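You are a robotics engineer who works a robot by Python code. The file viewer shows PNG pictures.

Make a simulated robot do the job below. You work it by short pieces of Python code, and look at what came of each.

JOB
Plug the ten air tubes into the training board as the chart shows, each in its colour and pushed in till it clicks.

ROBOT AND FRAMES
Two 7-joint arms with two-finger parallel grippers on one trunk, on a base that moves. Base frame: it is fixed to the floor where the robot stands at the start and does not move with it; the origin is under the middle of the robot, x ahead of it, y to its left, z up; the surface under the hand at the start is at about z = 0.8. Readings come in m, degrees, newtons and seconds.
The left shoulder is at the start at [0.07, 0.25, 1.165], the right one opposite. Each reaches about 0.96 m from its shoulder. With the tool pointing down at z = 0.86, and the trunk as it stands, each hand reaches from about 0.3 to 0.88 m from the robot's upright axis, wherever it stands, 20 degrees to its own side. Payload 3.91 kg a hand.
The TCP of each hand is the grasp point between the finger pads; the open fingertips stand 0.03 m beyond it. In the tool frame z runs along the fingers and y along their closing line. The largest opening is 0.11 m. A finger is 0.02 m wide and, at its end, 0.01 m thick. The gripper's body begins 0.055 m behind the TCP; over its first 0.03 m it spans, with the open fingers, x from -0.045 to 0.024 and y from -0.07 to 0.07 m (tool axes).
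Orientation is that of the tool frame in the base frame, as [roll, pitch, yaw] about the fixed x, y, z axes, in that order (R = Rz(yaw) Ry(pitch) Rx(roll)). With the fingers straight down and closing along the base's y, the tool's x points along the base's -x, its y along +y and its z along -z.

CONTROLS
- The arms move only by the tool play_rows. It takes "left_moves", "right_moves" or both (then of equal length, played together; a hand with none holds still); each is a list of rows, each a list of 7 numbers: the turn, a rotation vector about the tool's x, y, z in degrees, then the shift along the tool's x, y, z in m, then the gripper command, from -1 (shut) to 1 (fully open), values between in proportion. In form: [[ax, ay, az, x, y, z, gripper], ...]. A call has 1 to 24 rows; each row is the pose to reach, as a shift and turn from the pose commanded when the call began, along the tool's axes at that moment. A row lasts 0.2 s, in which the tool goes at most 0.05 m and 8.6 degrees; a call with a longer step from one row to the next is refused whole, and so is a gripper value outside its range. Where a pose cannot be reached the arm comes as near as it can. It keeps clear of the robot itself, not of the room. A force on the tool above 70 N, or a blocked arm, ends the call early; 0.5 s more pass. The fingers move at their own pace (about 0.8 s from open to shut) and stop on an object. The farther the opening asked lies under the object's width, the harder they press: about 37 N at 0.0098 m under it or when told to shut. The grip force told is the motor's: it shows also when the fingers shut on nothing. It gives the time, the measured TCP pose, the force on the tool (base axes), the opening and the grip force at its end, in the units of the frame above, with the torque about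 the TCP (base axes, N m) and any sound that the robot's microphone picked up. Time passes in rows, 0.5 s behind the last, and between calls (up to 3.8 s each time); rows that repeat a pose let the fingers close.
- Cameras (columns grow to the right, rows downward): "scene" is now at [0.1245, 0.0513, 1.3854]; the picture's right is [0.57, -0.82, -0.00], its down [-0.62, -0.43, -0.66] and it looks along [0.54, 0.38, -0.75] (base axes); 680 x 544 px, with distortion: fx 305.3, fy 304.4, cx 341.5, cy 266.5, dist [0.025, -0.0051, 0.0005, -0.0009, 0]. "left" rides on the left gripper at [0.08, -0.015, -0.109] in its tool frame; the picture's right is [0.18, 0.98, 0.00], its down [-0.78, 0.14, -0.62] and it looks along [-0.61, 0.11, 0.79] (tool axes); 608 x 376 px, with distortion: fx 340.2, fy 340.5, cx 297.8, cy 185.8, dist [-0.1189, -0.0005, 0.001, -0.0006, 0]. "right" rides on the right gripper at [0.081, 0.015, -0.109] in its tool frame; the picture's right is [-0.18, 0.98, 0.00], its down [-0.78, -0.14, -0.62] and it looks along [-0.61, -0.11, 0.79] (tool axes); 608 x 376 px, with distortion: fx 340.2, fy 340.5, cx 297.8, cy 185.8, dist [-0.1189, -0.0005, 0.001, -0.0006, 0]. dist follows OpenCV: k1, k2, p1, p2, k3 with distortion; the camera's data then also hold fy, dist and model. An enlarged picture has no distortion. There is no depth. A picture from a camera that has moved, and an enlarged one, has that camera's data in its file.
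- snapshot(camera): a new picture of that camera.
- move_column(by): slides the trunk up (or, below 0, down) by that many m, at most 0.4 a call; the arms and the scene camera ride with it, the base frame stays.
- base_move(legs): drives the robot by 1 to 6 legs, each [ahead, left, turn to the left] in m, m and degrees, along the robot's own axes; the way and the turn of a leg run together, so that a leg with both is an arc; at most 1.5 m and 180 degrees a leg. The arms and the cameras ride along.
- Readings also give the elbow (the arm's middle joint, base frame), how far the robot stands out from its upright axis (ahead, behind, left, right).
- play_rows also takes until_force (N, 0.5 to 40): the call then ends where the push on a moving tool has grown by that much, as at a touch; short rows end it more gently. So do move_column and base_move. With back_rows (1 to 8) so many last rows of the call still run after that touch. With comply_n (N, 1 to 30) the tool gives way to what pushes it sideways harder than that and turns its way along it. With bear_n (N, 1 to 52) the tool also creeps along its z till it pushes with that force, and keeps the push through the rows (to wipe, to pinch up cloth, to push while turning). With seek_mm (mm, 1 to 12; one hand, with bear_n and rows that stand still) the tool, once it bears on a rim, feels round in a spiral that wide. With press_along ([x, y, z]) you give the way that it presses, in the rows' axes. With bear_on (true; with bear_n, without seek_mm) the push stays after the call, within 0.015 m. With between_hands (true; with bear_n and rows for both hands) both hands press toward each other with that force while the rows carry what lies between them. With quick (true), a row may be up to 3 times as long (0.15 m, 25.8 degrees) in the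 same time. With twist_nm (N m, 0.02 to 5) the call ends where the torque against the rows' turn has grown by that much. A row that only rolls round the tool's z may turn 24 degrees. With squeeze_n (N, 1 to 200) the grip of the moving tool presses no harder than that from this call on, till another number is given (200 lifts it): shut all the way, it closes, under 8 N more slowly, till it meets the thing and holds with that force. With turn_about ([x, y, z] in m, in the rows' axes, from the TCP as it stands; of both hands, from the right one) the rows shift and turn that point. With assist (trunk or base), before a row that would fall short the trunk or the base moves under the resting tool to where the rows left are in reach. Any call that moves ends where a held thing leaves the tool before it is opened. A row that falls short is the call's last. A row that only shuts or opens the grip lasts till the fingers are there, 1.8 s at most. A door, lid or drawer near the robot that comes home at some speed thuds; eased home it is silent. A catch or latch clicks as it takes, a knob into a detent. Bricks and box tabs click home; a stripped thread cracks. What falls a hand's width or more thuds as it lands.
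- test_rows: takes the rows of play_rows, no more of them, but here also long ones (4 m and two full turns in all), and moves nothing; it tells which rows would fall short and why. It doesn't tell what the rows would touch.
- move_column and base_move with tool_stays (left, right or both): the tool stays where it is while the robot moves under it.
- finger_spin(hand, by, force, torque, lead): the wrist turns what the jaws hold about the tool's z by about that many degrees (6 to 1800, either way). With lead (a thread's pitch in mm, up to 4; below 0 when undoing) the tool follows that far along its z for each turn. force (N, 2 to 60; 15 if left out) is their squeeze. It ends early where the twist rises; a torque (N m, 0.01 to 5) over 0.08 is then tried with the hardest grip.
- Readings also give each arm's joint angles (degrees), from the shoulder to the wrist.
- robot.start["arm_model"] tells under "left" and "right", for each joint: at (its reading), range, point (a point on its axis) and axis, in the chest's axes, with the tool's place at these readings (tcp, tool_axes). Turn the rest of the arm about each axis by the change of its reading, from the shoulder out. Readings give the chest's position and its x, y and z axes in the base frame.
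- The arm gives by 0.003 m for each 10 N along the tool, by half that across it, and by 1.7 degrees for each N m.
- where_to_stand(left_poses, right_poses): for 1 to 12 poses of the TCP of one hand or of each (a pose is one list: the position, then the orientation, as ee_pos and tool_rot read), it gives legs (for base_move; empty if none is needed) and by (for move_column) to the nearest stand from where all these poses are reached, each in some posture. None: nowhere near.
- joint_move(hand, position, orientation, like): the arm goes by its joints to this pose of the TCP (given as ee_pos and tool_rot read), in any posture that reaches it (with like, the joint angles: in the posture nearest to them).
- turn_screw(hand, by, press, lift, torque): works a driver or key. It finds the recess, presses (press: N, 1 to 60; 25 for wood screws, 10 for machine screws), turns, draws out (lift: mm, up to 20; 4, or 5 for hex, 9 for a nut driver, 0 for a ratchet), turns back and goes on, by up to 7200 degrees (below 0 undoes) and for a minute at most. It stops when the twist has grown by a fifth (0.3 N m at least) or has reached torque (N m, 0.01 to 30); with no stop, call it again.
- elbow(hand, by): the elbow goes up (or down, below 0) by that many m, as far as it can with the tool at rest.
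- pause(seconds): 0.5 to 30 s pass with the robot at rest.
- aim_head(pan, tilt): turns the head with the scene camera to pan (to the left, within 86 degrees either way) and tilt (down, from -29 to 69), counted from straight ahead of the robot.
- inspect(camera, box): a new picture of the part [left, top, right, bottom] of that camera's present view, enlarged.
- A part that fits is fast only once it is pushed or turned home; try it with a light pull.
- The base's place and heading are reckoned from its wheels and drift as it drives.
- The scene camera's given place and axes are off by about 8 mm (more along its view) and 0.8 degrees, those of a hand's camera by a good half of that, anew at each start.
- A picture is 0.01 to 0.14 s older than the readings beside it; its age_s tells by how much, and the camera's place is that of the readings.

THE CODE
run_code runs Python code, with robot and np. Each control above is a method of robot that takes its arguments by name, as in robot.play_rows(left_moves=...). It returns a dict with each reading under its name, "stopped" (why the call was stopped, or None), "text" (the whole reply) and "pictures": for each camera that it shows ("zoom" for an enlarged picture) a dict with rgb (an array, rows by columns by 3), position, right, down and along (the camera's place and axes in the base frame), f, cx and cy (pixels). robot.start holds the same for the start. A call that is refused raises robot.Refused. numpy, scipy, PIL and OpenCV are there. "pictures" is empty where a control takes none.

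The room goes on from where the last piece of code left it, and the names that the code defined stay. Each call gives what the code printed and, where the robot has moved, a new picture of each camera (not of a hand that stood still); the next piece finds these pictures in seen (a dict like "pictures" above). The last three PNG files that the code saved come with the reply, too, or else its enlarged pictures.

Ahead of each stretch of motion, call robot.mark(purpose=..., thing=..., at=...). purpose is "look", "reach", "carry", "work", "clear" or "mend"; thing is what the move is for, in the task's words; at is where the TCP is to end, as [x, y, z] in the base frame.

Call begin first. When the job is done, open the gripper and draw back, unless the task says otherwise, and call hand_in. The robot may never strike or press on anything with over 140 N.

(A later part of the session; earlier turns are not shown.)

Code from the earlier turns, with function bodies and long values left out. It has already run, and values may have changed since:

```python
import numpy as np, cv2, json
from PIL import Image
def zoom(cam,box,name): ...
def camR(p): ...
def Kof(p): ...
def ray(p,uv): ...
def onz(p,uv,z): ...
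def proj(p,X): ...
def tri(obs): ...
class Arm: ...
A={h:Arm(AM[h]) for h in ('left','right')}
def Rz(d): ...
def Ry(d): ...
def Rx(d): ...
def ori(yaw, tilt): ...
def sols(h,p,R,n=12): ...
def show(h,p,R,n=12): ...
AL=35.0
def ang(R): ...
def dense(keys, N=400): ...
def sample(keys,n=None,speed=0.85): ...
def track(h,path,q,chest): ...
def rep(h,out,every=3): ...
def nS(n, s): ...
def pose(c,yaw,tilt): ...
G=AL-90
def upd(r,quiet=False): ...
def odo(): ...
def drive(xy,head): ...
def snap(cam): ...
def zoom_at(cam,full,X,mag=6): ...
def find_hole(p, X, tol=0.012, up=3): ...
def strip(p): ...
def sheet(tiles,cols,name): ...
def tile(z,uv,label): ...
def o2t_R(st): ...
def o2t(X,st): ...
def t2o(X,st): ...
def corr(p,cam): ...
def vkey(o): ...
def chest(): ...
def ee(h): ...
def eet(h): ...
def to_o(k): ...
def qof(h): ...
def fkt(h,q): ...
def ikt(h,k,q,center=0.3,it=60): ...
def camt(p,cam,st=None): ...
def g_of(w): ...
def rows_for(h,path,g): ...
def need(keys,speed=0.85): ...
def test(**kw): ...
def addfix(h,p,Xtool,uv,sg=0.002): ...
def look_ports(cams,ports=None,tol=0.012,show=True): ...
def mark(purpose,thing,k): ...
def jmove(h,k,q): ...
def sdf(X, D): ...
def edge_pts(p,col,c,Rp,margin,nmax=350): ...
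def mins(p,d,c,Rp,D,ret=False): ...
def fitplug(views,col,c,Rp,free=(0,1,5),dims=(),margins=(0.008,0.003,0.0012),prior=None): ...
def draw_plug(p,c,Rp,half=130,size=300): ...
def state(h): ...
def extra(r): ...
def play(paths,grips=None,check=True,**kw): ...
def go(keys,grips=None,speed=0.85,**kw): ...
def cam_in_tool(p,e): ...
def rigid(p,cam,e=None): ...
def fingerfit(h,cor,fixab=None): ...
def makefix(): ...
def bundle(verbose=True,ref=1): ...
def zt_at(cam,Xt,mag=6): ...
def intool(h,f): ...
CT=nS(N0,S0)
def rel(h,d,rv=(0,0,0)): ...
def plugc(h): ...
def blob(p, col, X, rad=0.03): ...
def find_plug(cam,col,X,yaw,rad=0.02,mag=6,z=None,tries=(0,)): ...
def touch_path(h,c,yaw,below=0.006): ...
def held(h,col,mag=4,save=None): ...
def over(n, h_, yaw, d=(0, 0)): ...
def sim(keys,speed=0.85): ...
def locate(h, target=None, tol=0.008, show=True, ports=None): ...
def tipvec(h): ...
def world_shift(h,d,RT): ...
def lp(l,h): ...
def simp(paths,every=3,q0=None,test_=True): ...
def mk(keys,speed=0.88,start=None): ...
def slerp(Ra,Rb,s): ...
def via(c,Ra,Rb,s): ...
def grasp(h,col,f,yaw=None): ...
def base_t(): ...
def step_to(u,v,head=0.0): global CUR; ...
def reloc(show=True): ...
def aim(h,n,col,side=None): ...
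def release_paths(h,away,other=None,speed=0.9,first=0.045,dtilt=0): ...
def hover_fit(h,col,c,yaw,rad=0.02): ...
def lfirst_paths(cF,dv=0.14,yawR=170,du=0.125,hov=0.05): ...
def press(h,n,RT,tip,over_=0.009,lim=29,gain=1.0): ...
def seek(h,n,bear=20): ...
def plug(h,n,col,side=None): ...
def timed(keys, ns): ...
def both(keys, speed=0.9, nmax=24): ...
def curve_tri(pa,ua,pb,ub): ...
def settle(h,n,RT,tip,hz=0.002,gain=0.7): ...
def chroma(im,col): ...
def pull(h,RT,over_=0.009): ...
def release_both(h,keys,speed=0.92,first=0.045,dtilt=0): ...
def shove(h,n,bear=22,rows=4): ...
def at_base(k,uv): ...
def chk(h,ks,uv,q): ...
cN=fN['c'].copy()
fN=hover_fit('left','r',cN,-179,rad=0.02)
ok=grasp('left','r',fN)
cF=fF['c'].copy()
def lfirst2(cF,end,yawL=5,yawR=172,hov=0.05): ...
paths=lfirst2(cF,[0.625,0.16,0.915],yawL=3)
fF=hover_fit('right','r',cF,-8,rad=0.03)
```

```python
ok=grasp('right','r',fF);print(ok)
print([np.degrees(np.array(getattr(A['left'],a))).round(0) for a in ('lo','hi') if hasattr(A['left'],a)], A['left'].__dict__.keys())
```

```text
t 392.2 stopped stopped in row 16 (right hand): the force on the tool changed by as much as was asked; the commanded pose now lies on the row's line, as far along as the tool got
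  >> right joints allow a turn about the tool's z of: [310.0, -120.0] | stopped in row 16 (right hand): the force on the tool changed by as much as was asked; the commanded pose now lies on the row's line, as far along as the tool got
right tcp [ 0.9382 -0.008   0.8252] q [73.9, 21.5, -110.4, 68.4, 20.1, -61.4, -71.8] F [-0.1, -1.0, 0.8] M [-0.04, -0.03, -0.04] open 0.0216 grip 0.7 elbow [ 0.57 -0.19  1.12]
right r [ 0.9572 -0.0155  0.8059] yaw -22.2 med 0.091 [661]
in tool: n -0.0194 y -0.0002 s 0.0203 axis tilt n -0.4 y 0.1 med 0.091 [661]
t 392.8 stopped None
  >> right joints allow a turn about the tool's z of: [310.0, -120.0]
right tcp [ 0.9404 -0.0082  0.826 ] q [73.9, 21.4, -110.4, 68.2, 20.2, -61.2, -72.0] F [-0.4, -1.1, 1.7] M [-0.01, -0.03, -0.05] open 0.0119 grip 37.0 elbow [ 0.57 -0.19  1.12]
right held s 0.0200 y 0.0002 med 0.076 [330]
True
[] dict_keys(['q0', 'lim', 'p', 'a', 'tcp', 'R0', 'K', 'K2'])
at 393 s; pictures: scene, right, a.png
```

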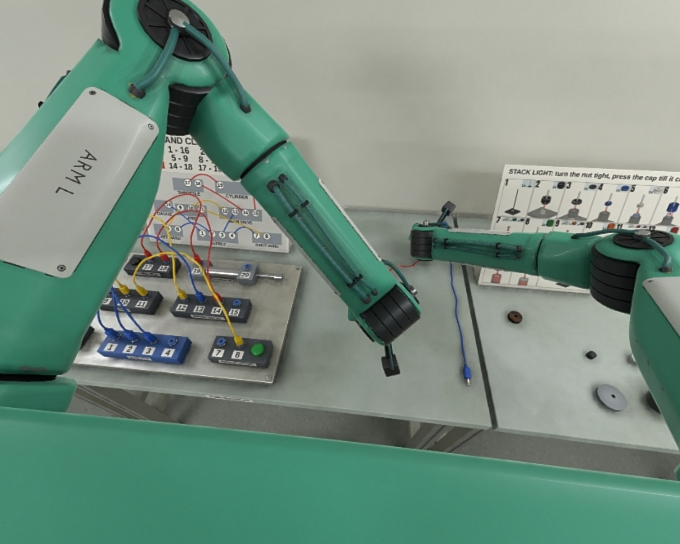

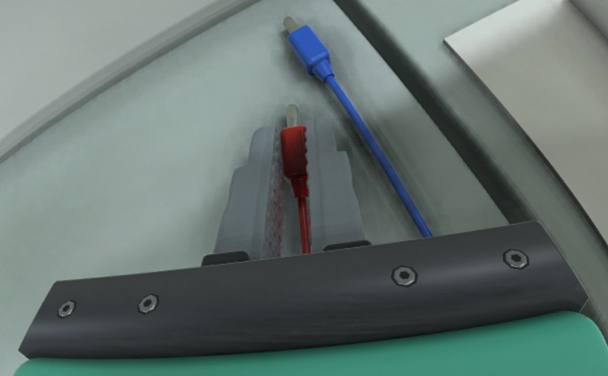

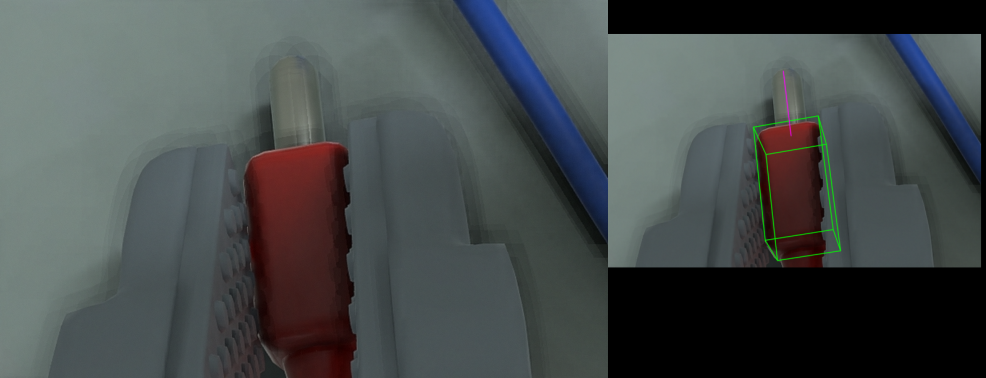

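```python
print(np.degrees(A['left'].lim).round(0).T if np.abs(A['left'].lim).max()<10 else A['left'].lim.T)
cR=plugc('right');cL=plugc('left')
keys={'right':[pose(cR+[-0.015,0.008,0.05],157,G+9),pose([0.90,0.09,0.925],135,-15),pose([0.865,0.20,0.95],112,14),pose([0.85,0.27,0.945],100,28)],
      'left':[pose(cL+[0.001,0.03,0.004],9,AL),pose([0.632,0.30,0.93],42,AL),pose([0.636,0.43,0.92],76,AL),over(15,0.006,84)]}
paths=both(keys,0.85)
qq=simp(paths,every=2)
```

```text
[[ -66.  -23. -147.    2. -164. -115. -172.]
 [ 170.  147.  147.  144.  164.  115.  172.]]
 0 | r c[ 0.95 -0.01  0.83] m 37(j3) el[ 0.58 -0.2   1.13] wr[0.8  0.05 0.96] | l c[0.63 0.17 0.92] m 16(j3) el[0.59 0.41 1.35] wr[0.5  0.16 1.09] d0.39 w0.34
 2 | r c[0.93 0.01 0.88] m 43(j3) el[ 0.59 -0.2   1.17] wr[0.81 0.06 1.05] | l c[0.63 0.22 0.92] m 15(j3) el[0.59 0.43 1.36] wr[0.5  0.18 1.1 ] d0.37 w0.33
 4 | r c[0.92 0.04 0.91] m 38(j6) el[ 0.6  -0.17  1.18] wr[0.84 0.1  1.1 ] | l c[0.63 0.25 0.93] m 15(j3) el[0.59 0.45 1.36] wr[0.52 0.19 1.1 ] d0.36 w0.33
 6 | r c[0.9  0.09 0.92] m 31(j6) el[ 0.6  -0.14  1.18] wr[0.86 0.12 1.13] | l c[0.63 0.3  0.93] m 15(j3) el[0.59 0.48 1.36] wr[0.53 0.21 1.11] d0.34 w0.34
 8 | r c[0.89 0.13 0.94] m 27(j6) el[ 0.61 -0.11  1.18] wr[0.88 0.14 1.15] | l c[0.63 0.35 0.93] m 11(j7) el[0.58 0.51 1.36] wr[0.56 0.24 1.1 ] d0.33 w0.34
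10 | r c[0.87 0.17 0.95] m 27(j6) el[ 0.61 -0.1   1.17] wr[0.89 0.14 1.16] | l c[0.64 0.4  0.92] m  7(j7) el[0.57 0.55 1.35] wr[0.59 0.28 1.1 ] d0.33 w0.33
12 | r c[0.86 0.22 0.95] m 30(j2) el[ 0.61 -0.09  1.15] wr[0.88 0.15 1.16] | l c[0.64 0.44 0.92] m  4(j7) el[0.56 0.58 1.35] wr[0.61 0.32 1.09] d0.32 w0.33
14 | r c[0.85 0.26 0.95] m 29(j2) el[ 0.6  -0.09  1.13] wr[0.87 0.16 1.14] | l c[0.63 0.48 0.89] m  3(j7) el[0.56 0.6  1.33] wr[0.62 0.35 1.06] d0.31 w0.32
15 | r c[0.85 0.27 0.94] m 29(j2) el[ 0.6  -0.09  1.13] wr[0.87 0.17 1.13] | l c[0.63 0.48 0.88] m  2(j7) el[0.56 0.61 1.32] wr[0.62 0.36 1.06] d0.31 w0.32
n 16 {'right': [74.0, 7.0, -73.0, 55.0, 91.0, -76.0, -56.0], 'left': [107.0, 27.0, -141.0, 114.0, 78.0, -78.0, 169.0]}
every row is in reach
at 393 s; pictures: scene
```

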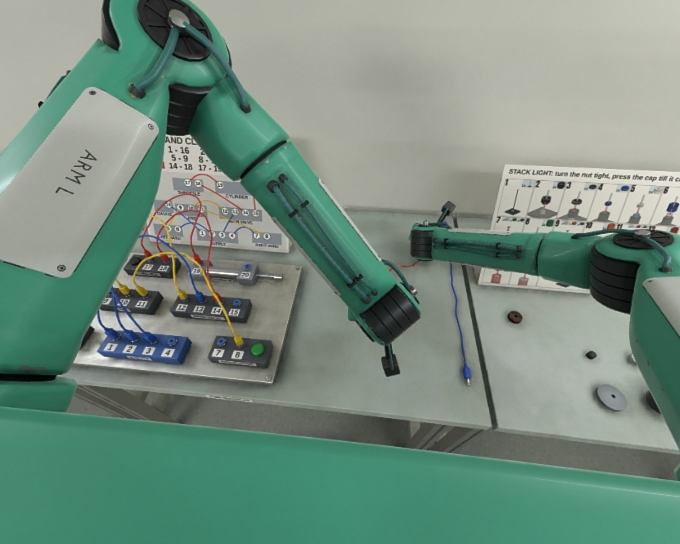

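```python
keys['left']=[pose(cL+[0.001,0.03,0.004],8,AL),pose([0.633,0.30,0.93],39,AL),pose([0.638,0.43,0.92],70,AL),over(15,0.006,77)]
paths=both(keys,0.85)
qq=simp(paths,every=5)
mark('carry','last red tube to port 15',over(15,0.006,77)); r=play(paths)
```

```text
0 | r c[ 0.95 -0.01  0.83] m 37(j3) el[ 0.58 -0.2   1.13] wr[0.8  0.05 0.96] | l c[0.63 0.17 0.92] m 16(j3) el[0.59 0.41 1.35] wr[0.5  0.16 1.09] d0.39 w0.34
 5 | r c[0.91 0.06 0.92] m 34(j6) el[ 0.6  -0.16  1.18] wr[0.85 0.11 1.12] | l c[0.63 0.27 0.93] m 15(j3) el[0.59 0.47 1.36] wr[0.52 0.21 1.1 ] d0.35 w0.34
10 | r c[0.87 0.17 0.95] m 27(j6) el[ 0.61 -0.1   1.17] wr[0.89 0.14 1.16] | l c[0.64 0.4  0.92] m  9(j7) el[0.57 0.55 1.36] wr[0.58 0.28 1.1 ] d0.33 w0.34
15 | r c[0.85 0.27 0.94] m 29(j2) el[ 0.6  -0.09  1.13] wr[0.87 0.17 1.13] | l c[0.63 0.48 0.88] m  4(j3) el[0.56 0.61 1.33] wr[0.61 0.36 1.06] d0.31 w0.33
n 16 {'right': [74.0, 7.0, -73.0, 55.0, 91.0, -76.0, -56.0], 'left': [108.0, 27.0, -143.0, 116.0, 74.0, -77.0, 166.0]}
every row is in reach
t 397.2 stopped None
  >> left joints allow a turn about the tool's z of: [340.0, -20.0] | right joints allow a turn about the tool's z of: [230.0, -110.0]
right tcp [0.8521 0.254  0.9676] q [74.2, 7.4, -73.7, 56.7, 91.7, -76.5, -55.4] F [-0.6, 0.1, 0.4] M [0.03, -0.01, -0.03] open 0.0119 grip 37.2 elbow [ 0.6  -0.09  1.13]
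left tcp [0.6279 0.4646 0.9008] q [93.9, 37.7, -123.7, 117.2, 64.8, -94.1, 161.0] F [-0.5, 0.8, -0.3] M [0.0, -0.02, 0.03] open 0.012 grip 37.2 elbow [0.53 0.67 1.24]
at 397 s; pictures: scene, right, left
```

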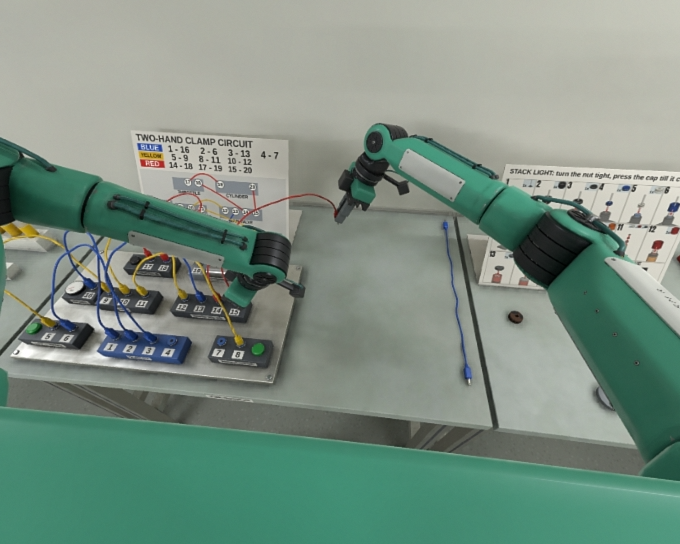

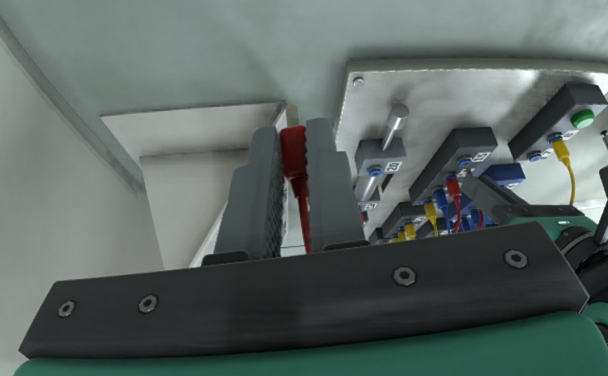

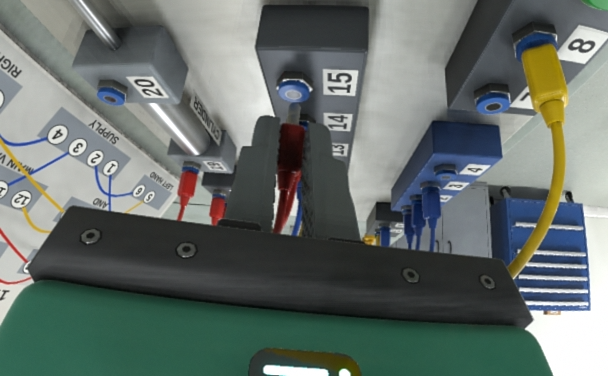

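```python
ok=plug('left',15,'r');print(ok)
```

```text
left held s 0.0199 y -0.0000 med 0.077 [314]
left ports [4, 7, 20] dp [ 0.8  0.4 -0.1] drot [0.02 0.1  0.05] res 0.3
tip - port [-1.4  0.9  4.7] axis [-0.0009  0.0038 -1.    ]
t 397.9 stopped None
  >> left joints allow a turn about the tool's z of: [340.0, -20.0]
left tcp [0.6303 0.4649 0.8995] q [93.7, 37.5, -123.6, 116.9, 64.8, -94.0, 160.9] F [0.7, 1.3, -0.3] M [-0.01, 0.02, 0.02] open 0.012 grip 36.4 elbow [0.53 0.67 1.24]
left held s 0.0199 y -0.0000 med 0.076 [312]
left ports [4, 7, 20] dp [-0.5 -0.4 -0.3] drot [0.03 0.09 0.04] res 0.2
tip - port [-0.2  0.3  3.2] axis [-0.0008  0.0039 -1.    ]
t 402.1 stopped stopped in row 3 (left hand): it sank and bears again, or is held from two sides; the commanded pose is now the measured one
  >> left joints allow a turn about the tool's z of: [340.0, -10.0] | the left tool went since the first touch: [0.0005, -0.0018, -0.0093] | heard: snap | stopped in row 3 (left hand): it sank and bears again, or is held from two sides; the commanded pose is now the measured one
left tcp [0.6297 0.4626 0.8811] q [91.0, 35.0, -124.1, 114.4, 63.6, -95.9, 162.6] F [-2.4, -1.2, 3.0] M [-0.03, 0.08, 0.1] open 0.012 grip 36.7 elbow [0.54 0.66 1.23]
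left ports [4, 7, 20] dp [ 0.4 -0.2  0.1] drot [-0.   -0.   -0.06] res 0.1
tip - port [ -0.1   0.7 -13.8] [ 0.0014  0.0569 -0.9984]
t 402.7 stopped None
  >> left joints allow a turn about the tool's z of: [340.0, -10.0]
left tcp [0.6296 0.4628 0.8812] q [91.1, 35.3, -124.1, 114.7, 63.4, -95.7, 162.6] F [-1.0, -1.3, -4.0] M [-0.15, 0.0, 0.04] open 0.012 grip 36.6 elbow [0.54 0.66 1.22]
pull: Fz -4.0 rose 0.0001
True
at 403 s; pictures: scene, left, a.png
```

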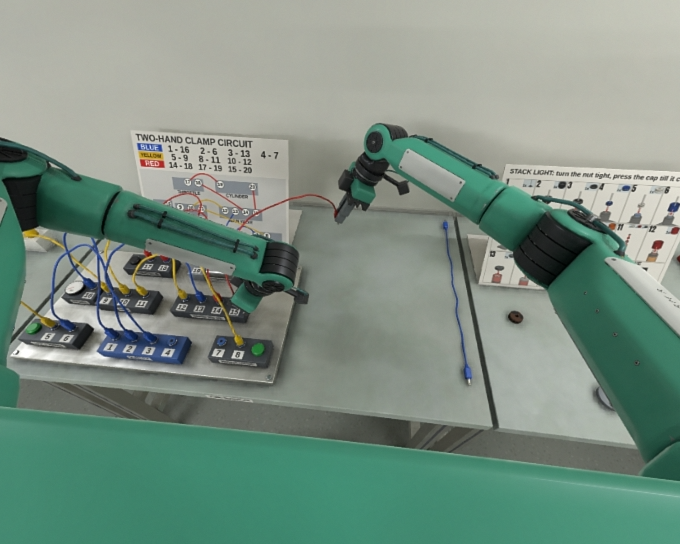

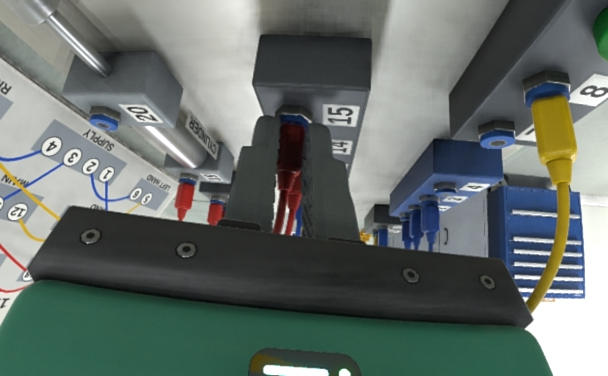

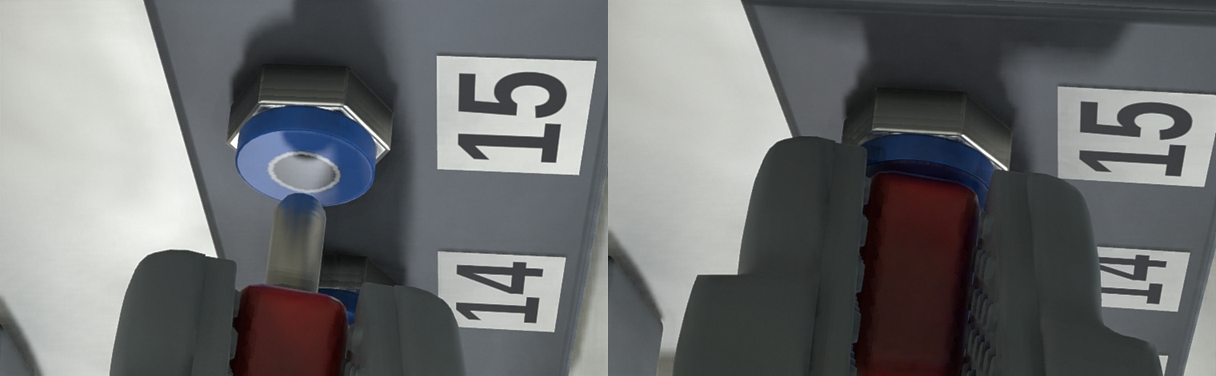

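```python
keys={'left':[pose([0.60,0.39,0.935],62,30),pose([0.515,0.335,0.95],32,12),pose([0.455,0.315,0.945],10,-5),pose([0.43,0.31,0.94],0,-17)],
      'right':[pose([0.845,0.29,0.945],99,29),pose([0.805,0.37,0.935],94,33),pose([0.76,0.455,0.915],88,AL),over(20,0.006,85)]}
paths,gr=release_both('left',keys,0.85)
qq=simp(paths,every=2)
```

```text
0 | l c[0.63 0.48 0.86] m  9(j7) el[0.54 0.66 1.22] wr[0.61 0.35 1.03] | r c[0.85 0.27 0.95] m 29(j2) el[ 0.6  -0.09  1.13] wr[0.87 0.17 1.14] d0.31 w0.34
 2 | l c[0.62 0.44 0.9 ] m  6(j7) el[0.56 0.63 1.24] wr[0.59 0.3  1.07] | r c[0.85 0.27 0.95] m 29(j2) el[ 0.6  -0.09  1.13] wr[0.87 0.17 1.14] d0.28 w0.32
 4 | l c[0.6  0.39 0.93] m 12(j7) el[0.56 0.63 1.26] wr[0.55 0.29 1.12] | r c[0.85 0.29 0.95] m 28(j2) el[ 0.6  -0.08  1.12] wr[0.86 0.18 1.13] d0.27 w0.33
 6 | l c[0.57 0.36 0.94] m 11(j4) el[0.55 0.64 1.27] wr[0.51 0.29 1.14] | r c[0.83 0.31 0.94] m 27(j2) el[ 0.6  -0.07  1.12] wr[0.85 0.2  1.13] d0.27 w0.35
 8 | l c[0.53 0.34 0.95] m  5(j4) el[0.54 0.65 1.27] wr[0.48 0.3  1.16] | r c[0.82 0.35 0.94] m 25(j2) el[ 0.6  -0.06  1.11] wr[0.83 0.23 1.12] d0.28 w0.35
10 | l c[0.5  0.33 0.95] m  2(j4) el[0.54 0.66 1.26] wr[0.47 0.31 1.16] | r c[0.79 0.39 0.93] m 22(j2) el[ 0.59 -0.04  1.1 ] wr[0.8  0.27 1.11] d0.30 w0.34
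12 | l c[0.47 0.32 0.95] m  2(j4) el[0.53 0.67 1.26] wr[0.47 0.32 1.16] | r c[0.77 0.44 0.92] m 19(j2) el[ 0.59 -0.01  1.09] wr[0.77 0.31 1.1 ] d0.33 w0.31
14 | l c[0.44 0.31 0.94] m  4(j4) el[0.53 0.67 1.25] wr[0.48 0.31 1.16] | r c[0.75 0.48 0.9 ] m 14(j2) el[0.58 0.02 1.08] wr[0.74 0.35 1.07] d0.35 w0.28
16 | l c[0.43 0.31 0.94] m  6(j4) el[0.54 0.67 1.24] wr[0.49 0.31 1.15] | r c[0.74 0.49 0.88] m 12(j2) el[0.57 0.03 1.08] wr[0.73 0.36 1.06] d0.37 w0.27
n 17 {'left': [93.0, 37.0, -110.0, 137.0, 95.0, -74.0, 96.0], 'right': [66.0, -10.0, -81.0, 57.0, 76.0, -55.0, -22.0]}
every row is in reach
at 403 s; pictures: scene
```

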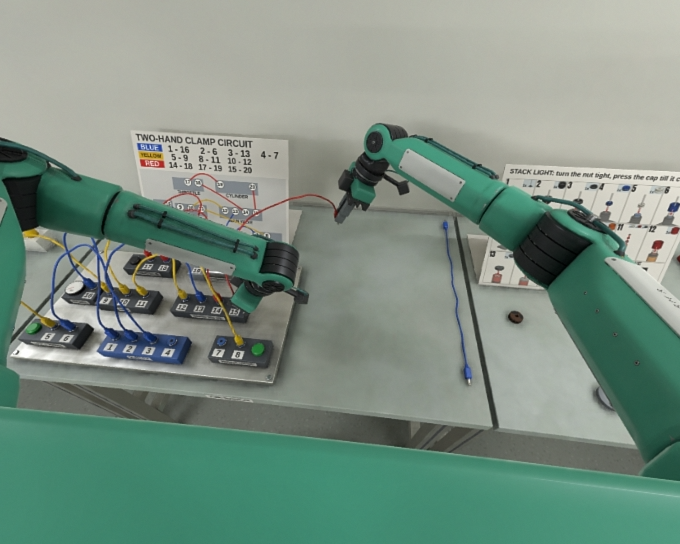

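```python
keys['left']=[pose([0.603,0.39,0.925],62,28),pose([0.52,0.33,0.925],32,7),pose([0.455,0.312,0.915],10,-9),pose([0.425,0.308,0.91],0,-18)]
paths,gr=release_both('left',keys,0.85)
qq=simp(paths,every=4)
mark('carry','other end of the last red tube to port 20',over(20,0.006,85)); r=play(paths,gr)
```

```text
0 | l c[0.63 0.48 0.86] m  9(j7) el[0.54 0.66 1.22] wr[0.61 0.35 1.03] | r c[0.85 0.27 0.95] m 29(j2) el[ 0.6  -0.09  1.13] wr[0.87 0.17 1.14] d0.31 w0.34
 4 | l c[0.61 0.4  0.92] m 13(j7) el[0.55 0.64 1.26] wr[0.56 0.3  1.11] | r c[0.85 0.29 0.95] m 28(j2) el[ 0.6  -0.08  1.12] wr[0.86 0.18 1.13] d0.26 w0.33
 8 | l c[0.54 0.34 0.92] m  9(j4) el[0.54 0.66 1.25] wr[0.5  0.31 1.14] | r c[0.82 0.34 0.94] m 25(j2) el[ 0.6  -0.06  1.11] wr[0.83 0.23 1.12] d0.27 w0.34
12 | l c[0.47 0.32 0.92] m  5(j4) el[0.53 0.67 1.24] wr[0.48 0.32 1.14] | r c[0.77 0.43 0.92] m 19(j2) el[ 0.59 -0.02  1.1 ] wr[0.77 0.3  1.1 ] d0.32 w0.29
16 | l c[0.42 0.31 0.91] m  8(j4) el[0.54 0.66 1.22] wr[0.49 0.31 1.12] | r c[0.74 0.49 0.88] m 12(j2) el[0.57 0.03 1.08] wr[0.73 0.36 1.06] d0.37 w0.26
n 17 {'left': [90.0, 36.0, -113.0, 136.0, 91.0, -71.0, 96.0], 'right': [66.0, -10.0, -81.0, 57.0, 76.0, -55.0, -22.0]}
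every row is in reach
t 406.6 stopped None
  >> left joints allow a turn about the tool's z of: [260.0, -70.0] | right joints allow a turn about the tool's z of: [200.0, -150.0]
left tcp [0.4298 0.308  0.939 ] q [90.0, 35.4, -112.0, 136.2, 92.2, -72.2, 97.0] F [-0.5, 0.0, 0.0] M [0.0, 0.0, -0.02] open 0.0217 grip 0.0 elbow [0.54 0.66 1.22]
right tcp [0.7427 0.4776 0.9017] q [66.7, -10.2, -81.2, 58.4, 75.3, -55.1, -21.1] F [0.6, 0.0, -0.8] M [0.03, 0.0, -0.03] open 0.0119 grip 36.8 elbow [0.57 0.03 1.08]
at 407 s; pictures: scene, right, left
```

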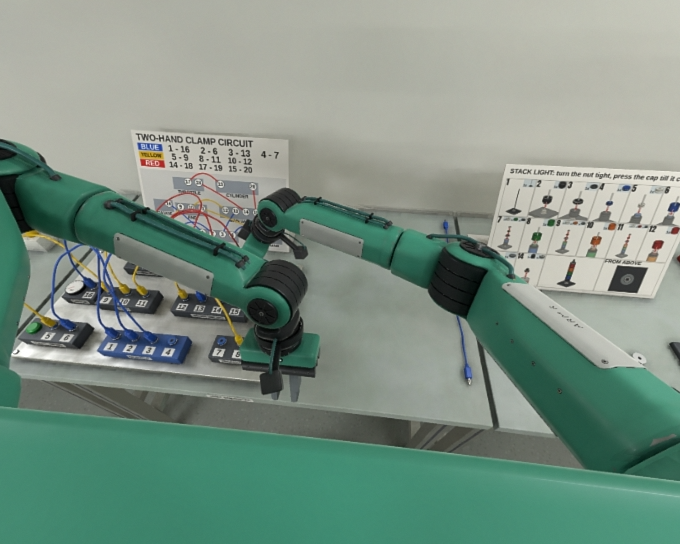

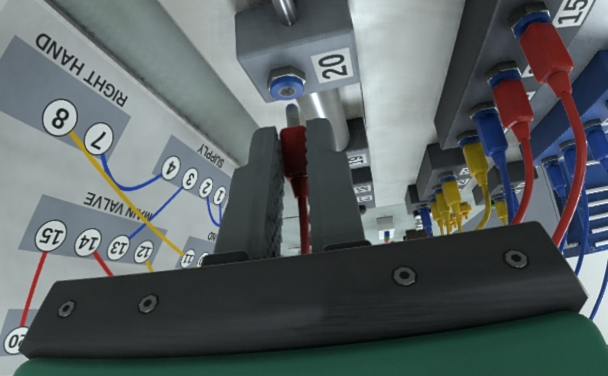

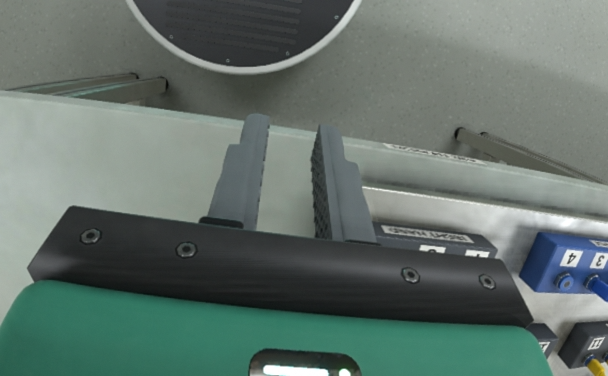

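```python
ok=plug('right',20,'r');print(ok)
```

```text
right held s 0.0201 y -0.0000 med 0.070 [316]
right ports [20] dp [-0.6 -1.3 -0.1] drot [-0.  0.  0.] res 0.0
tip - port [-0.4  3.2  5.3] axis [ 0.0027 -0.002  -1.    ]
t 407.5 stopped None
  >> right joints allow a turn about the tool's z of: [200.0, -150.0]
right tcp [0.7424 0.4739 0.8999] q [66.4, -9.9, -81.2, 58.4, 75.4, -55.0, -21.6] F [1.0, -0.6, -0.6] M [0.03, 0.03, -0.01] open 0.0119 grip 37.2 elbow [0.57 0.03 1.08]
right held s 0.0201 y -0.0001 med 0.068 [317]
right ports [20] dp [-0.  -2.1 -0.2] drot [-0.  0. -0.] res 0.0
tip - port [-0.3 -1.3  3.4] axis [ 0.0026 -0.0038 -1.    ]
t 411.8 stopped stopped in row 3 (right hand): it sank and bears again, or is held from two sides; the commanded pose is now the measured one
  >> right joints allow a turn about the tool's z of: [200.0, -150.0] | the right tool went since the first touch: [0.0005, -0.0009, -0.0065] | heard: snap | stopped in row 3 (right hand): it sank and bears again, or is held from two sides; the commanded pose is now the measured one
right tcp [0.7434 0.4725 0.8829] q [64.3, -9.7, -80.4, 57.3, 75.6, -53.3, -24.4] F [-2.0, -2.3, 1.5] M [-0.1, 0.08, 0.07] open 0.0119 grip 37.1 elbow [0.57 0.03 1.07]
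right ports [] dp [0. 0. 0.] drot [0. 0. 0.] res None
tip - port [  0.5   0.8 -12.8] [-0.002   0.0282 -0.9996]
t 412.5 stopped None
  >> right joints allow a turn about the tool's z of: [200.0, -140.0]
right tcp [0.7432 0.4726 0.8829] q [64.3, -9.6, -80.5, 57.6, 75.2, -53.2, -23.9] F [-1.4, -2.5, -3.8] M [-0.12, 0.02, 0.04] open 0.0119 grip 37.2 elbow [0.57 0.03 1.06]
pull: Fz -3.8 rose 0.0000
True
at 413 s; pictures: scene, right, a.png
```

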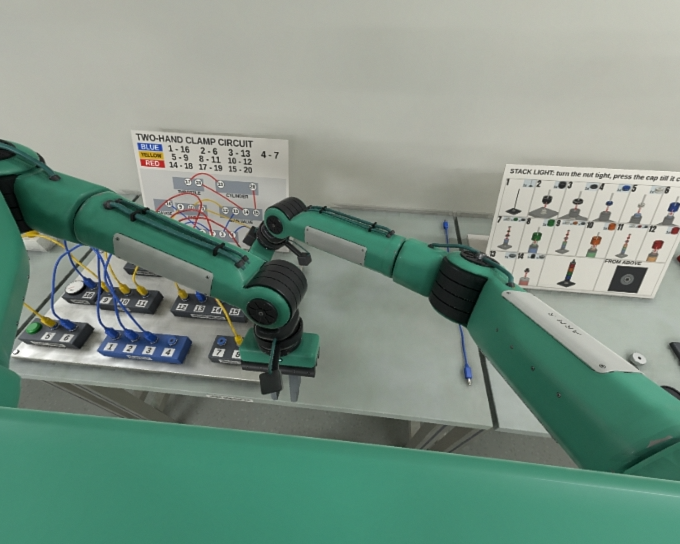

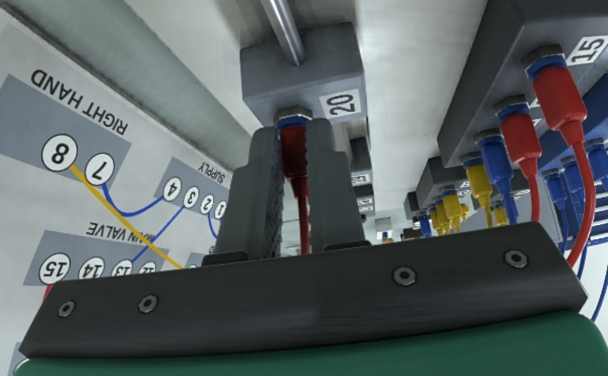

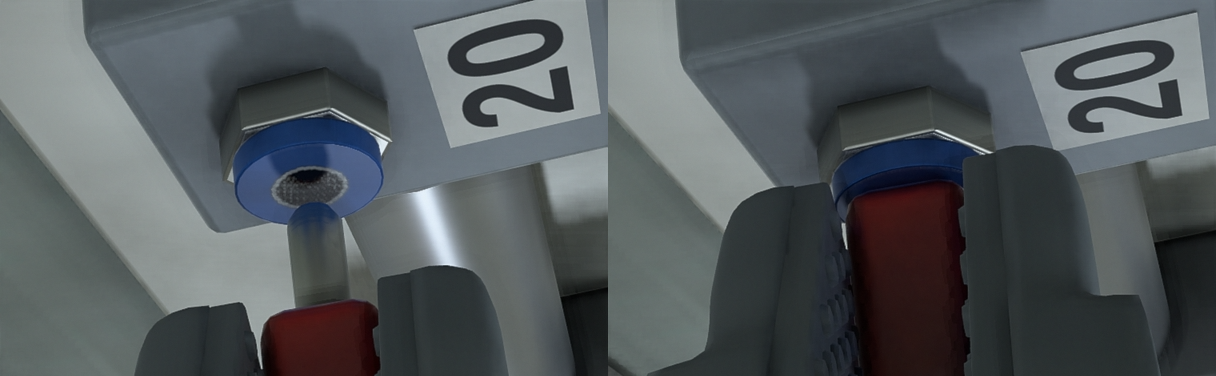

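```python
fN,_=find_plug('scene','b',[0.537,-0.043],180,rad=0.03); im1=draw_plug(_,fN['c'],fN['R'],size=378)
fF,_=find_plug('scene','b',[1.0,-0.05],0,rad=0.03); im2=draw_plug(_,fF['c'],fF['R'],size=378)
Image.fromarray(np.hstack([im1,im2])).save('a.png')
cN=fN['c'].copy();cF=fF['c'].copy()
def gapcheck(paths):
    S={}
    for h,pth in paths.items():
        q=qof(h);prev=fkt(h,q)[:2];o=[]
        for kk in pth:
            for k2 in sample([prev,kk],3): q,e,_=ikt(h,k2,q,center=0,it=12)
            prev=kk;x,R,ps=fkt(h,q);pts=[ps[1],ps[3],ps[5],x]
            o.append(np.vstack([np.linspace(pts[i],pts[i+1],15) for i in range(3)]))
        S[h]=o
    print('link gap',[round(float(np.linalg.norm(a[:,None]-b[None],axis=2).min()),2) for a,b in zip(S['left'],S['right'])])
DV=0.085
kL=eet('left')
keys={'left':[kL,pose([0.435,0.29,0.905],0,-22),pose([0.49,0.17,0.88],0,-42),pose(cN+[0.003,DV,0.052],1,G)],
      'right':[pose([0.775,0.38,0.96],96,24),pose([0.83,0.22,1.06],122,-6),pose([0.865,0.13,1.11],148,-33),pose([0.875,0.105,1.115],162,-47)]}
paths,gr=release_both('right',keys,0.92)
qq=simp(paths,every=2);gapcheck(paths)
```

```text
scene b [ 0.5384 -0.0449  0.806 ] yaw -179.7 med 0.208 [227]
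scene b [ 1.0048 -0.0478  0.806 ] yaw -0.4 med 0.206 [127]
 0 | l c[0.43 0.31 0.91] m  8(j4) el[0.54 0.66 1.22] wr[0.49 0.31 1.12] | r c[0.74 0.49 0.86] m 12(j2) el[0.56 0.03 1.06] wr[0.73 0.36 1.03] d0.37 w0.26
 2 | l c[0.43 0.31 0.91] m  8(j4) el[0.54 0.66 1.22] wr[0.49 0.31 1.12] | r c[0.75 0.44 0.91] m 20(j2) el[ 0.58 -0.02  1.08] wr[0.74 0.31 1.08] d0.35 w0.25
 4 | l c[0.43 0.31 0.91] m  8(j4) el[0.54 0.66 1.22] wr[0.49 0.31 1.12] | r c[0.78 0.38 0.96] m 22(j2) el[ 0.6  -0.03  1.14] wr[0.78 0.29 1.16] d0.36 w0.30
 6 | l c[0.43 0.3  0.91] m  9(j4) el[0.54 0.66 1.22] wr[0.49 0.3  1.12] | r c[0.8  0.31 1.01] m 23(j2) el[ 0.61 -0.05  1.19] wr[0.81 0.26 1.22] d0.38 w0.34
 8 | l c[0.43 0.3  0.91] m 11(j4) el[0.55 0.65 1.22] wr[0.5  0.3  1.11] | r c[0.82 0.25 1.04] m 19(j6) el[ 0.61 -0.06  1.23] wr[0.82 0.24 1.26] d0.41 w0.36
10 | l c[0.44 0.28 0.9 ] m 16(j4) el[0.56 0.63 1.21] wr[0.53 0.28 1.1 ] | r c[0.84 0.2  1.07] m 16(j6) el[ 0.61 -0.08  1.26] wr[0.81 0.23 1.29] d0.44 w0.35
12 | l c[0.46 0.23 0.89] m 29(j4) el[0.58 0.59 1.18] wr[0.58 0.23 1.08] | r c[0.85 0.16 1.1 ] m 17(j6) el[ 0.61 -0.11  1.28] wr[0.79 0.21 1.3 ] d0.45 w0.31
14 | l c[0.49 0.16 0.88] m 33(j6) el[0.59 0.52 1.15] wr[0.64 0.16 1.04] | r c[0.87 0.13 1.11] m 21(j6) el[ 0.6  -0.14  1.3 ] wr[0.77 0.19 1.29] d0.44 w0.28
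16 | l c[0.53 0.08 0.86] m 23(j2) el[0.59 0.42 1.11] wr[0.69 0.08 1.  ] | r c[0.87 0.11 1.11] m 27(j6) el[ 0.59 -0.18  1.3 ] wr[0.74 0.16 1.28] d0.43 w0.29
18 | l c[0.54 0.04 0.86] m 15(j2) el[0.58 0.37 1.1 ] wr[0.72 0.04 0.99] | r c[0.88 0.1  1.12] m 30(j6) el[ 0.59 -0.19  1.3 ] wr[0.73 0.15 1.27] d0.43 w0.30
n 19 {'left': [71.0, -7.0, -102.0, 60.0, 129.0, -95.0, 65.0], 'right': [102.0, 21.0, -100.0, 93.0, 53.0, -85.0, -86.0]}
every row is in reach
link gap [0.21, 0.21, 0.23, 0.25, 0.27, 0.29, 0.3, 0.31, 0.32, 0.32, 0.32, 0.3, 0.28, 0.26, 0.24, 0.22, 0.21, 0.21, 0.21]
at 413 s; pictures: scene, a.png
```

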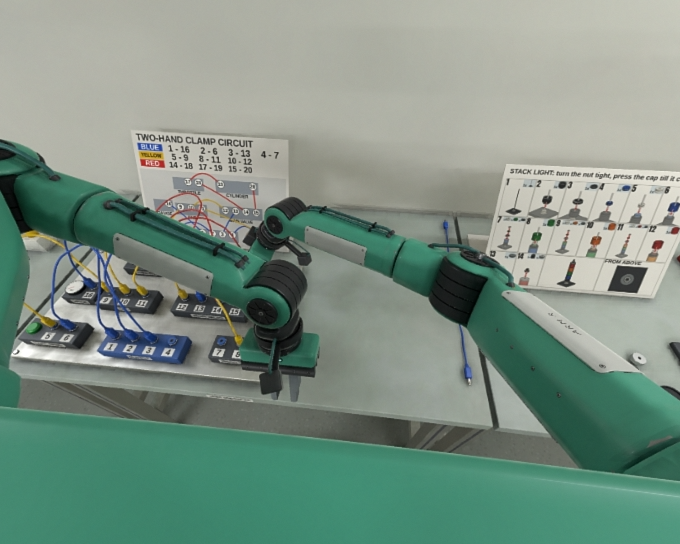

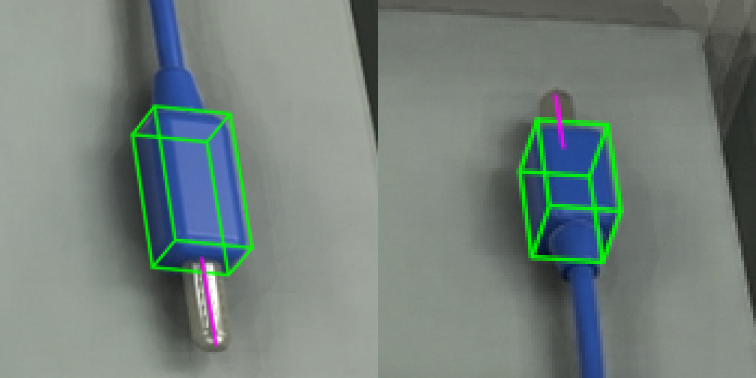

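```python
paths,gr=release_both('right',{'right':keys['right']},0.92)
mark('clear','plug in port 20',keys['right'][-1]); r=play(paths,gr)
z=zoom('scene',[20,170,320,400],'board')
mark('reach','near plug of the last blue tube',pose(cN,0,G))
step_to(0.138,0.103)
fN,_=find_plug('scene','b',cN,180,rad=0.03);cN=fN['c'].copy()
keys={'left':[pose([0.485,0.085,0.89],0,-40),pose(cN+[0.003,0.002,0.05],0,G)]}
paths=both(keys,0.8);qq=simp(paths,every=2)
Image.fromarray(z['rgb']).save('board.png')
```

```text
t 416.9 stopped None
  >> right joints allow a turn about the tool's z of: [320.0, -100.0]
right tcp [0.8587 0.1088 1.1374] q [102.0, 22.3, -99.7, 94.4, 53.4, -85.2, -85.7] F [-0.4, 0.6, -0.3] M [0.0, 0.01, -0.01] open 0.0215 grip 0.3 elbow [ 0.58 -0.19  1.3 ]
t 418.6 stopped None
reloc [4, 7] drift mm [-0.4  0.1] deg -0.02 res mm 0.0 base (array([0.1382, 0.1018]), np.float64(0.0046558124979353965))
scene b [ 0.5382 -0.045   0.806 ] yaw -179.5 med 0.209 [220]
 0 | l c[0.44 0.2  0.91] m 12(j4) el[0.55 0.55 1.22] wr[0.51 0.2  1.11]
 2 | l c[0.47 0.13 0.9 ] m 29(j4) el[0.58 0.49 1.18] wr[0.58 0.13 1.08]
 4 | l c[0.5  0.06 0.88] m 33(j6) el[0.6  0.41 1.15] wr[0.64 0.06 1.05]
 6 | l c[ 0.53 -0.01  0.87] m 23(j2) el[0.59 0.33 1.11] wr[ 0.69 -0.01  1.01]
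 8 | l c[ 0.54 -0.04  0.86] m 16(j2) el[0.58 0.28 1.1 ] wr[ 0.72 -0.04  0.98]
n 9 {'left': [71.0, -6.0, -102.0, 61.0, 129.0, -95.0, 65.0]}
every row is in reach
at 419 s; pictures: scene, right, left, board.png
```

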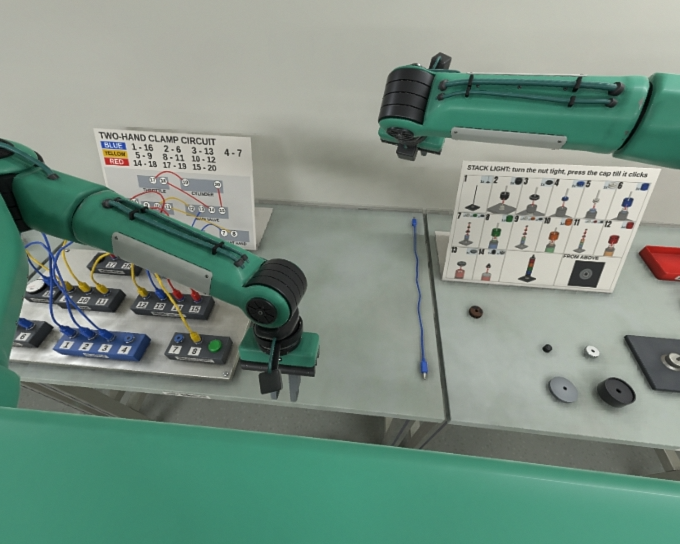

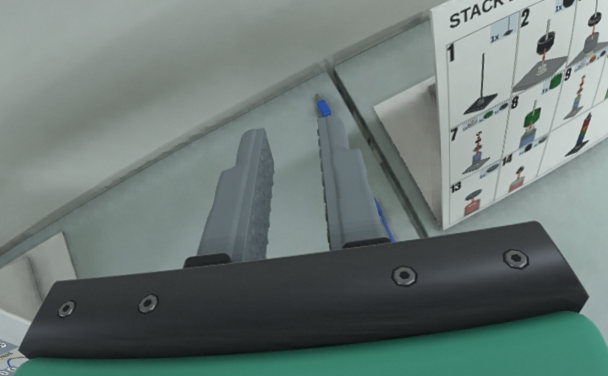

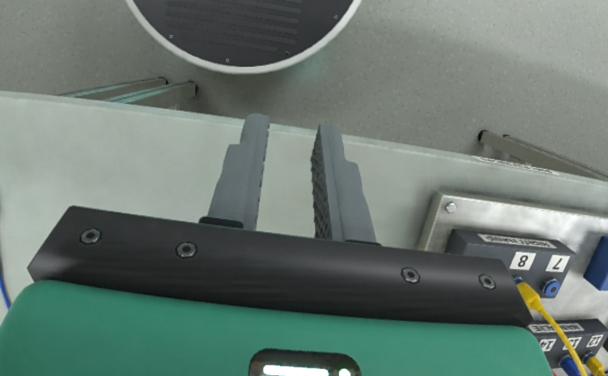

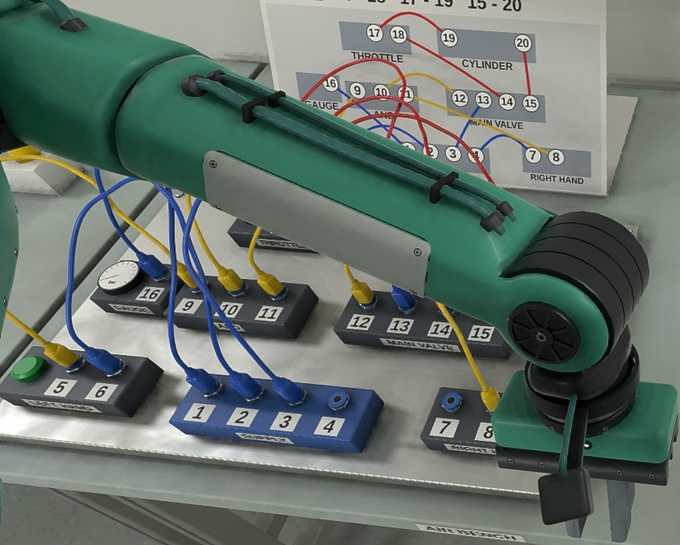

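```python
r=play(paths)
fN=hover_fit('left','b',cN,-179.5,rad=0.02)
if fN['med']<0.28 and np.linalg.norm(fN['c']-cN)<0.008:
    ok=grasp('left','b',fN);print(ok)
```

```text
t 421.6 stopped None
  >> left joints allow a turn about the tool's z of: [240.0, -120.0]
left tcp [ 0.5591 -0.0419  0.8728] q [71.0, -6.2, -101.4, 62.0, 128.1, -94.7, 65.8] F [0.7, 0.4, 0.3] M [0.0, 0.02, -0.01] open 0.0217 grip 0.1 elbow [0.58 0.29 1.09]
left b [ 0.5369 -0.0444  0.806 ] yaw -179.8 med 0.245 [529]
in tool: n -0.0668 y -0.0027 s 0.0220 axis tilt n -0.1 y -0.5 med 0.245 [529]
t 425.5 stopped stopped in row 14 (left hand): the force on the tool changed by as much as was asked; the commanded pose now lies on the row's line, as far along as the tool got
  >> left joints allow a turn about the tool's z of: [240.0, -120.0] | stopped in row 14 (left hand): the force on the tool changed by as much as was asked; the commanded pose now lies on the row's line, as far along as the tool got
left tcp [ 0.5574 -0.0455  0.8245] q [67.1, -8.5, -103.6, 55.7, 126.2, -93.9, 61.6] F [-0.3, -0.2, 0.0] M [0.02, 0.01, 0.01] open 0.0217 grip 0.1 elbow [0.57 0.27 1.07]
left b [ 0.5364 -0.0443  0.8052] yaw 179.6 med 0.119 [351]
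in tool: n -0.0194 y 0.0011 s 0.0210 axis tilt n -0.2 y 0.6 med 0.119 [351]
t 426.1 stopped None
  >> left joints allow a turn about the tool's z of: [240.0, -120.0]
left tcp [ 0.555  -0.0451  0.8263] q [67.4, -8.0, -103.7, 57.0, 125.9, -93.3, 62.3] F [0.4, 0.4, -0.8] M [-0.02, 0.02, 0.03] open 0.012 grip 37.0 elbow [0.57 0.28 1.07]
left held s 0.0191 y -0.0001 med 0.138 [355]
True
at 426 s; pictures: scene, left, b.png, a.png
```

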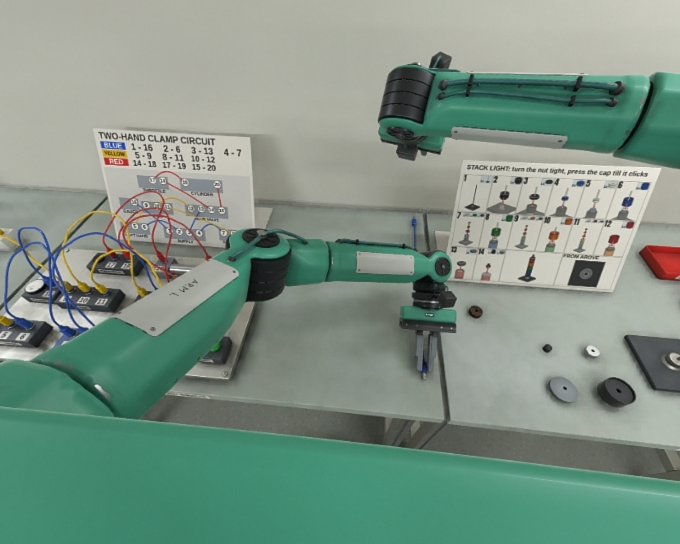

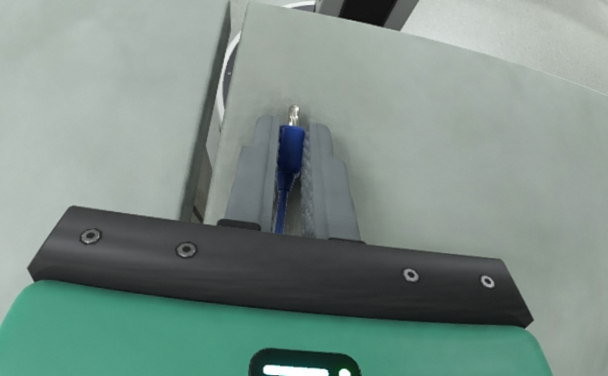

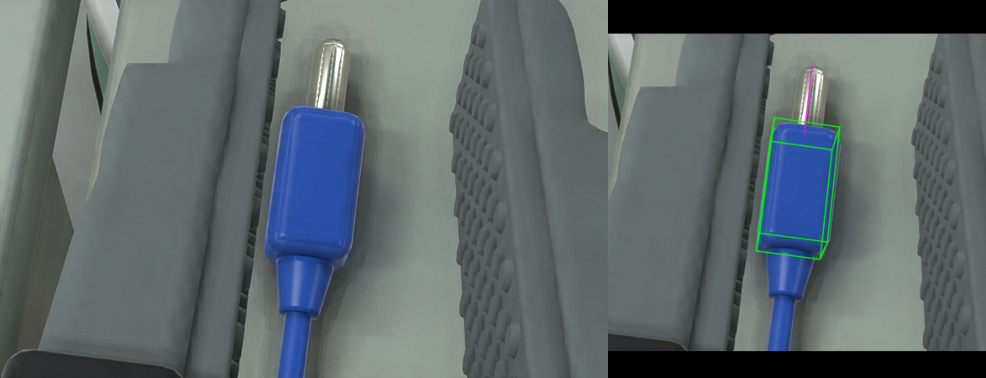

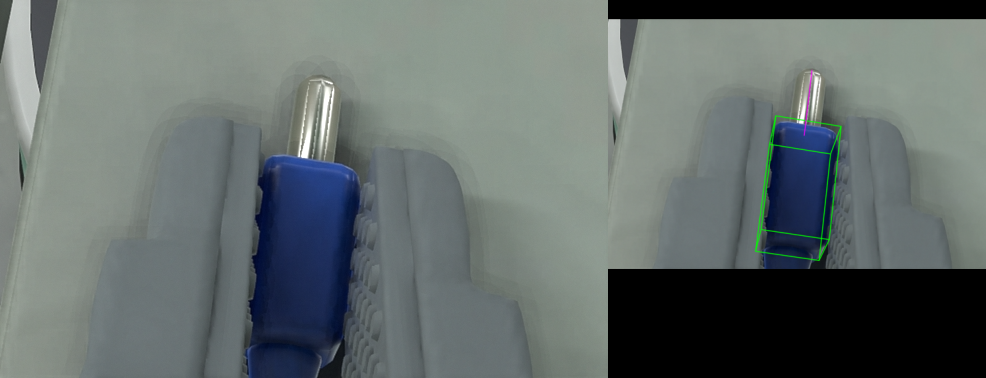

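```python
c=plugc('left')
keys={'left':[pose(c+[0.004,0.006,0.035],0,G+8),pose([0.562,0.06,0.89],-4,-8),pose([0.585,0.19,0.91],-10,AL)]}
paths=both(keys,0.85);qq=simp(paths,every=3)
mark('carry','last blue tube, near end',keys['left'][-1]); r=play(paths)
z=zt_at('scene',[0.93,0.0,0.806],3);Image.fromarray(z['rgb']).save('z.png')
fF,p=find_plug('scene','b',[0.935,-0.01],-28,rad=0.06,tries=(0,-12,12))
if fF: Image.fromarray(draw_plug(p,fF['c'],fF['R'],size=378)).save('a.png')
```

```text
0 | l c[ 0.54 -0.04  0.83] m 16(j2) el[0.58 0.29 1.09] wr[ 0.7  -0.04  0.97]
 3 | l c[ 0.55 -0.    0.87] m 25(j2) el[0.61 0.35 1.17] wr[ 0.65 -0.    1.06]
 6 | l c[0.56 0.06 0.89] m 34(j2) el[0.61 0.41 1.23] wr[0.59 0.06 1.11]
 9 | l c[0.57 0.12 0.9 ] m 19(j4) el[0.59 0.46 1.27] wr[0.52 0.13 1.11]
12 | l c[0.58 0.18 0.91] m  7(j4) el[0.57 0.51 1.27] wr[0.46 0.2  1.09]
13 | l c[0.58 0.19 0.91] m  6(j4) el[0.57 0.52 1.26] wr[0.46 0.21 1.09]
n 14 {'left': [97.0, 27.0, -128.0, 138.0, 32.0, -75.0, 117.0]}
every row is in reach
t 429.9 stopped None
  >> left joints allow a turn about the tool's z of: [310.0, -170.0]
left tcp [0.5652 0.1932 0.9289] q [97.1, 27.1, -127.4, 138.0, 32.6, -75.5, 117.5] F [0.4, -0.4, 0.1] M [-0.01, 0.03, 0.04] open 0.012 grip 37.1 elbow [0.57 0.52 1.26]
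scene b [ 0.9092 -0.0123  0.806 ] yaw -34.2 med 0.177 [127]
at 430 s; pictures: scene, left, z.png, a.png
```

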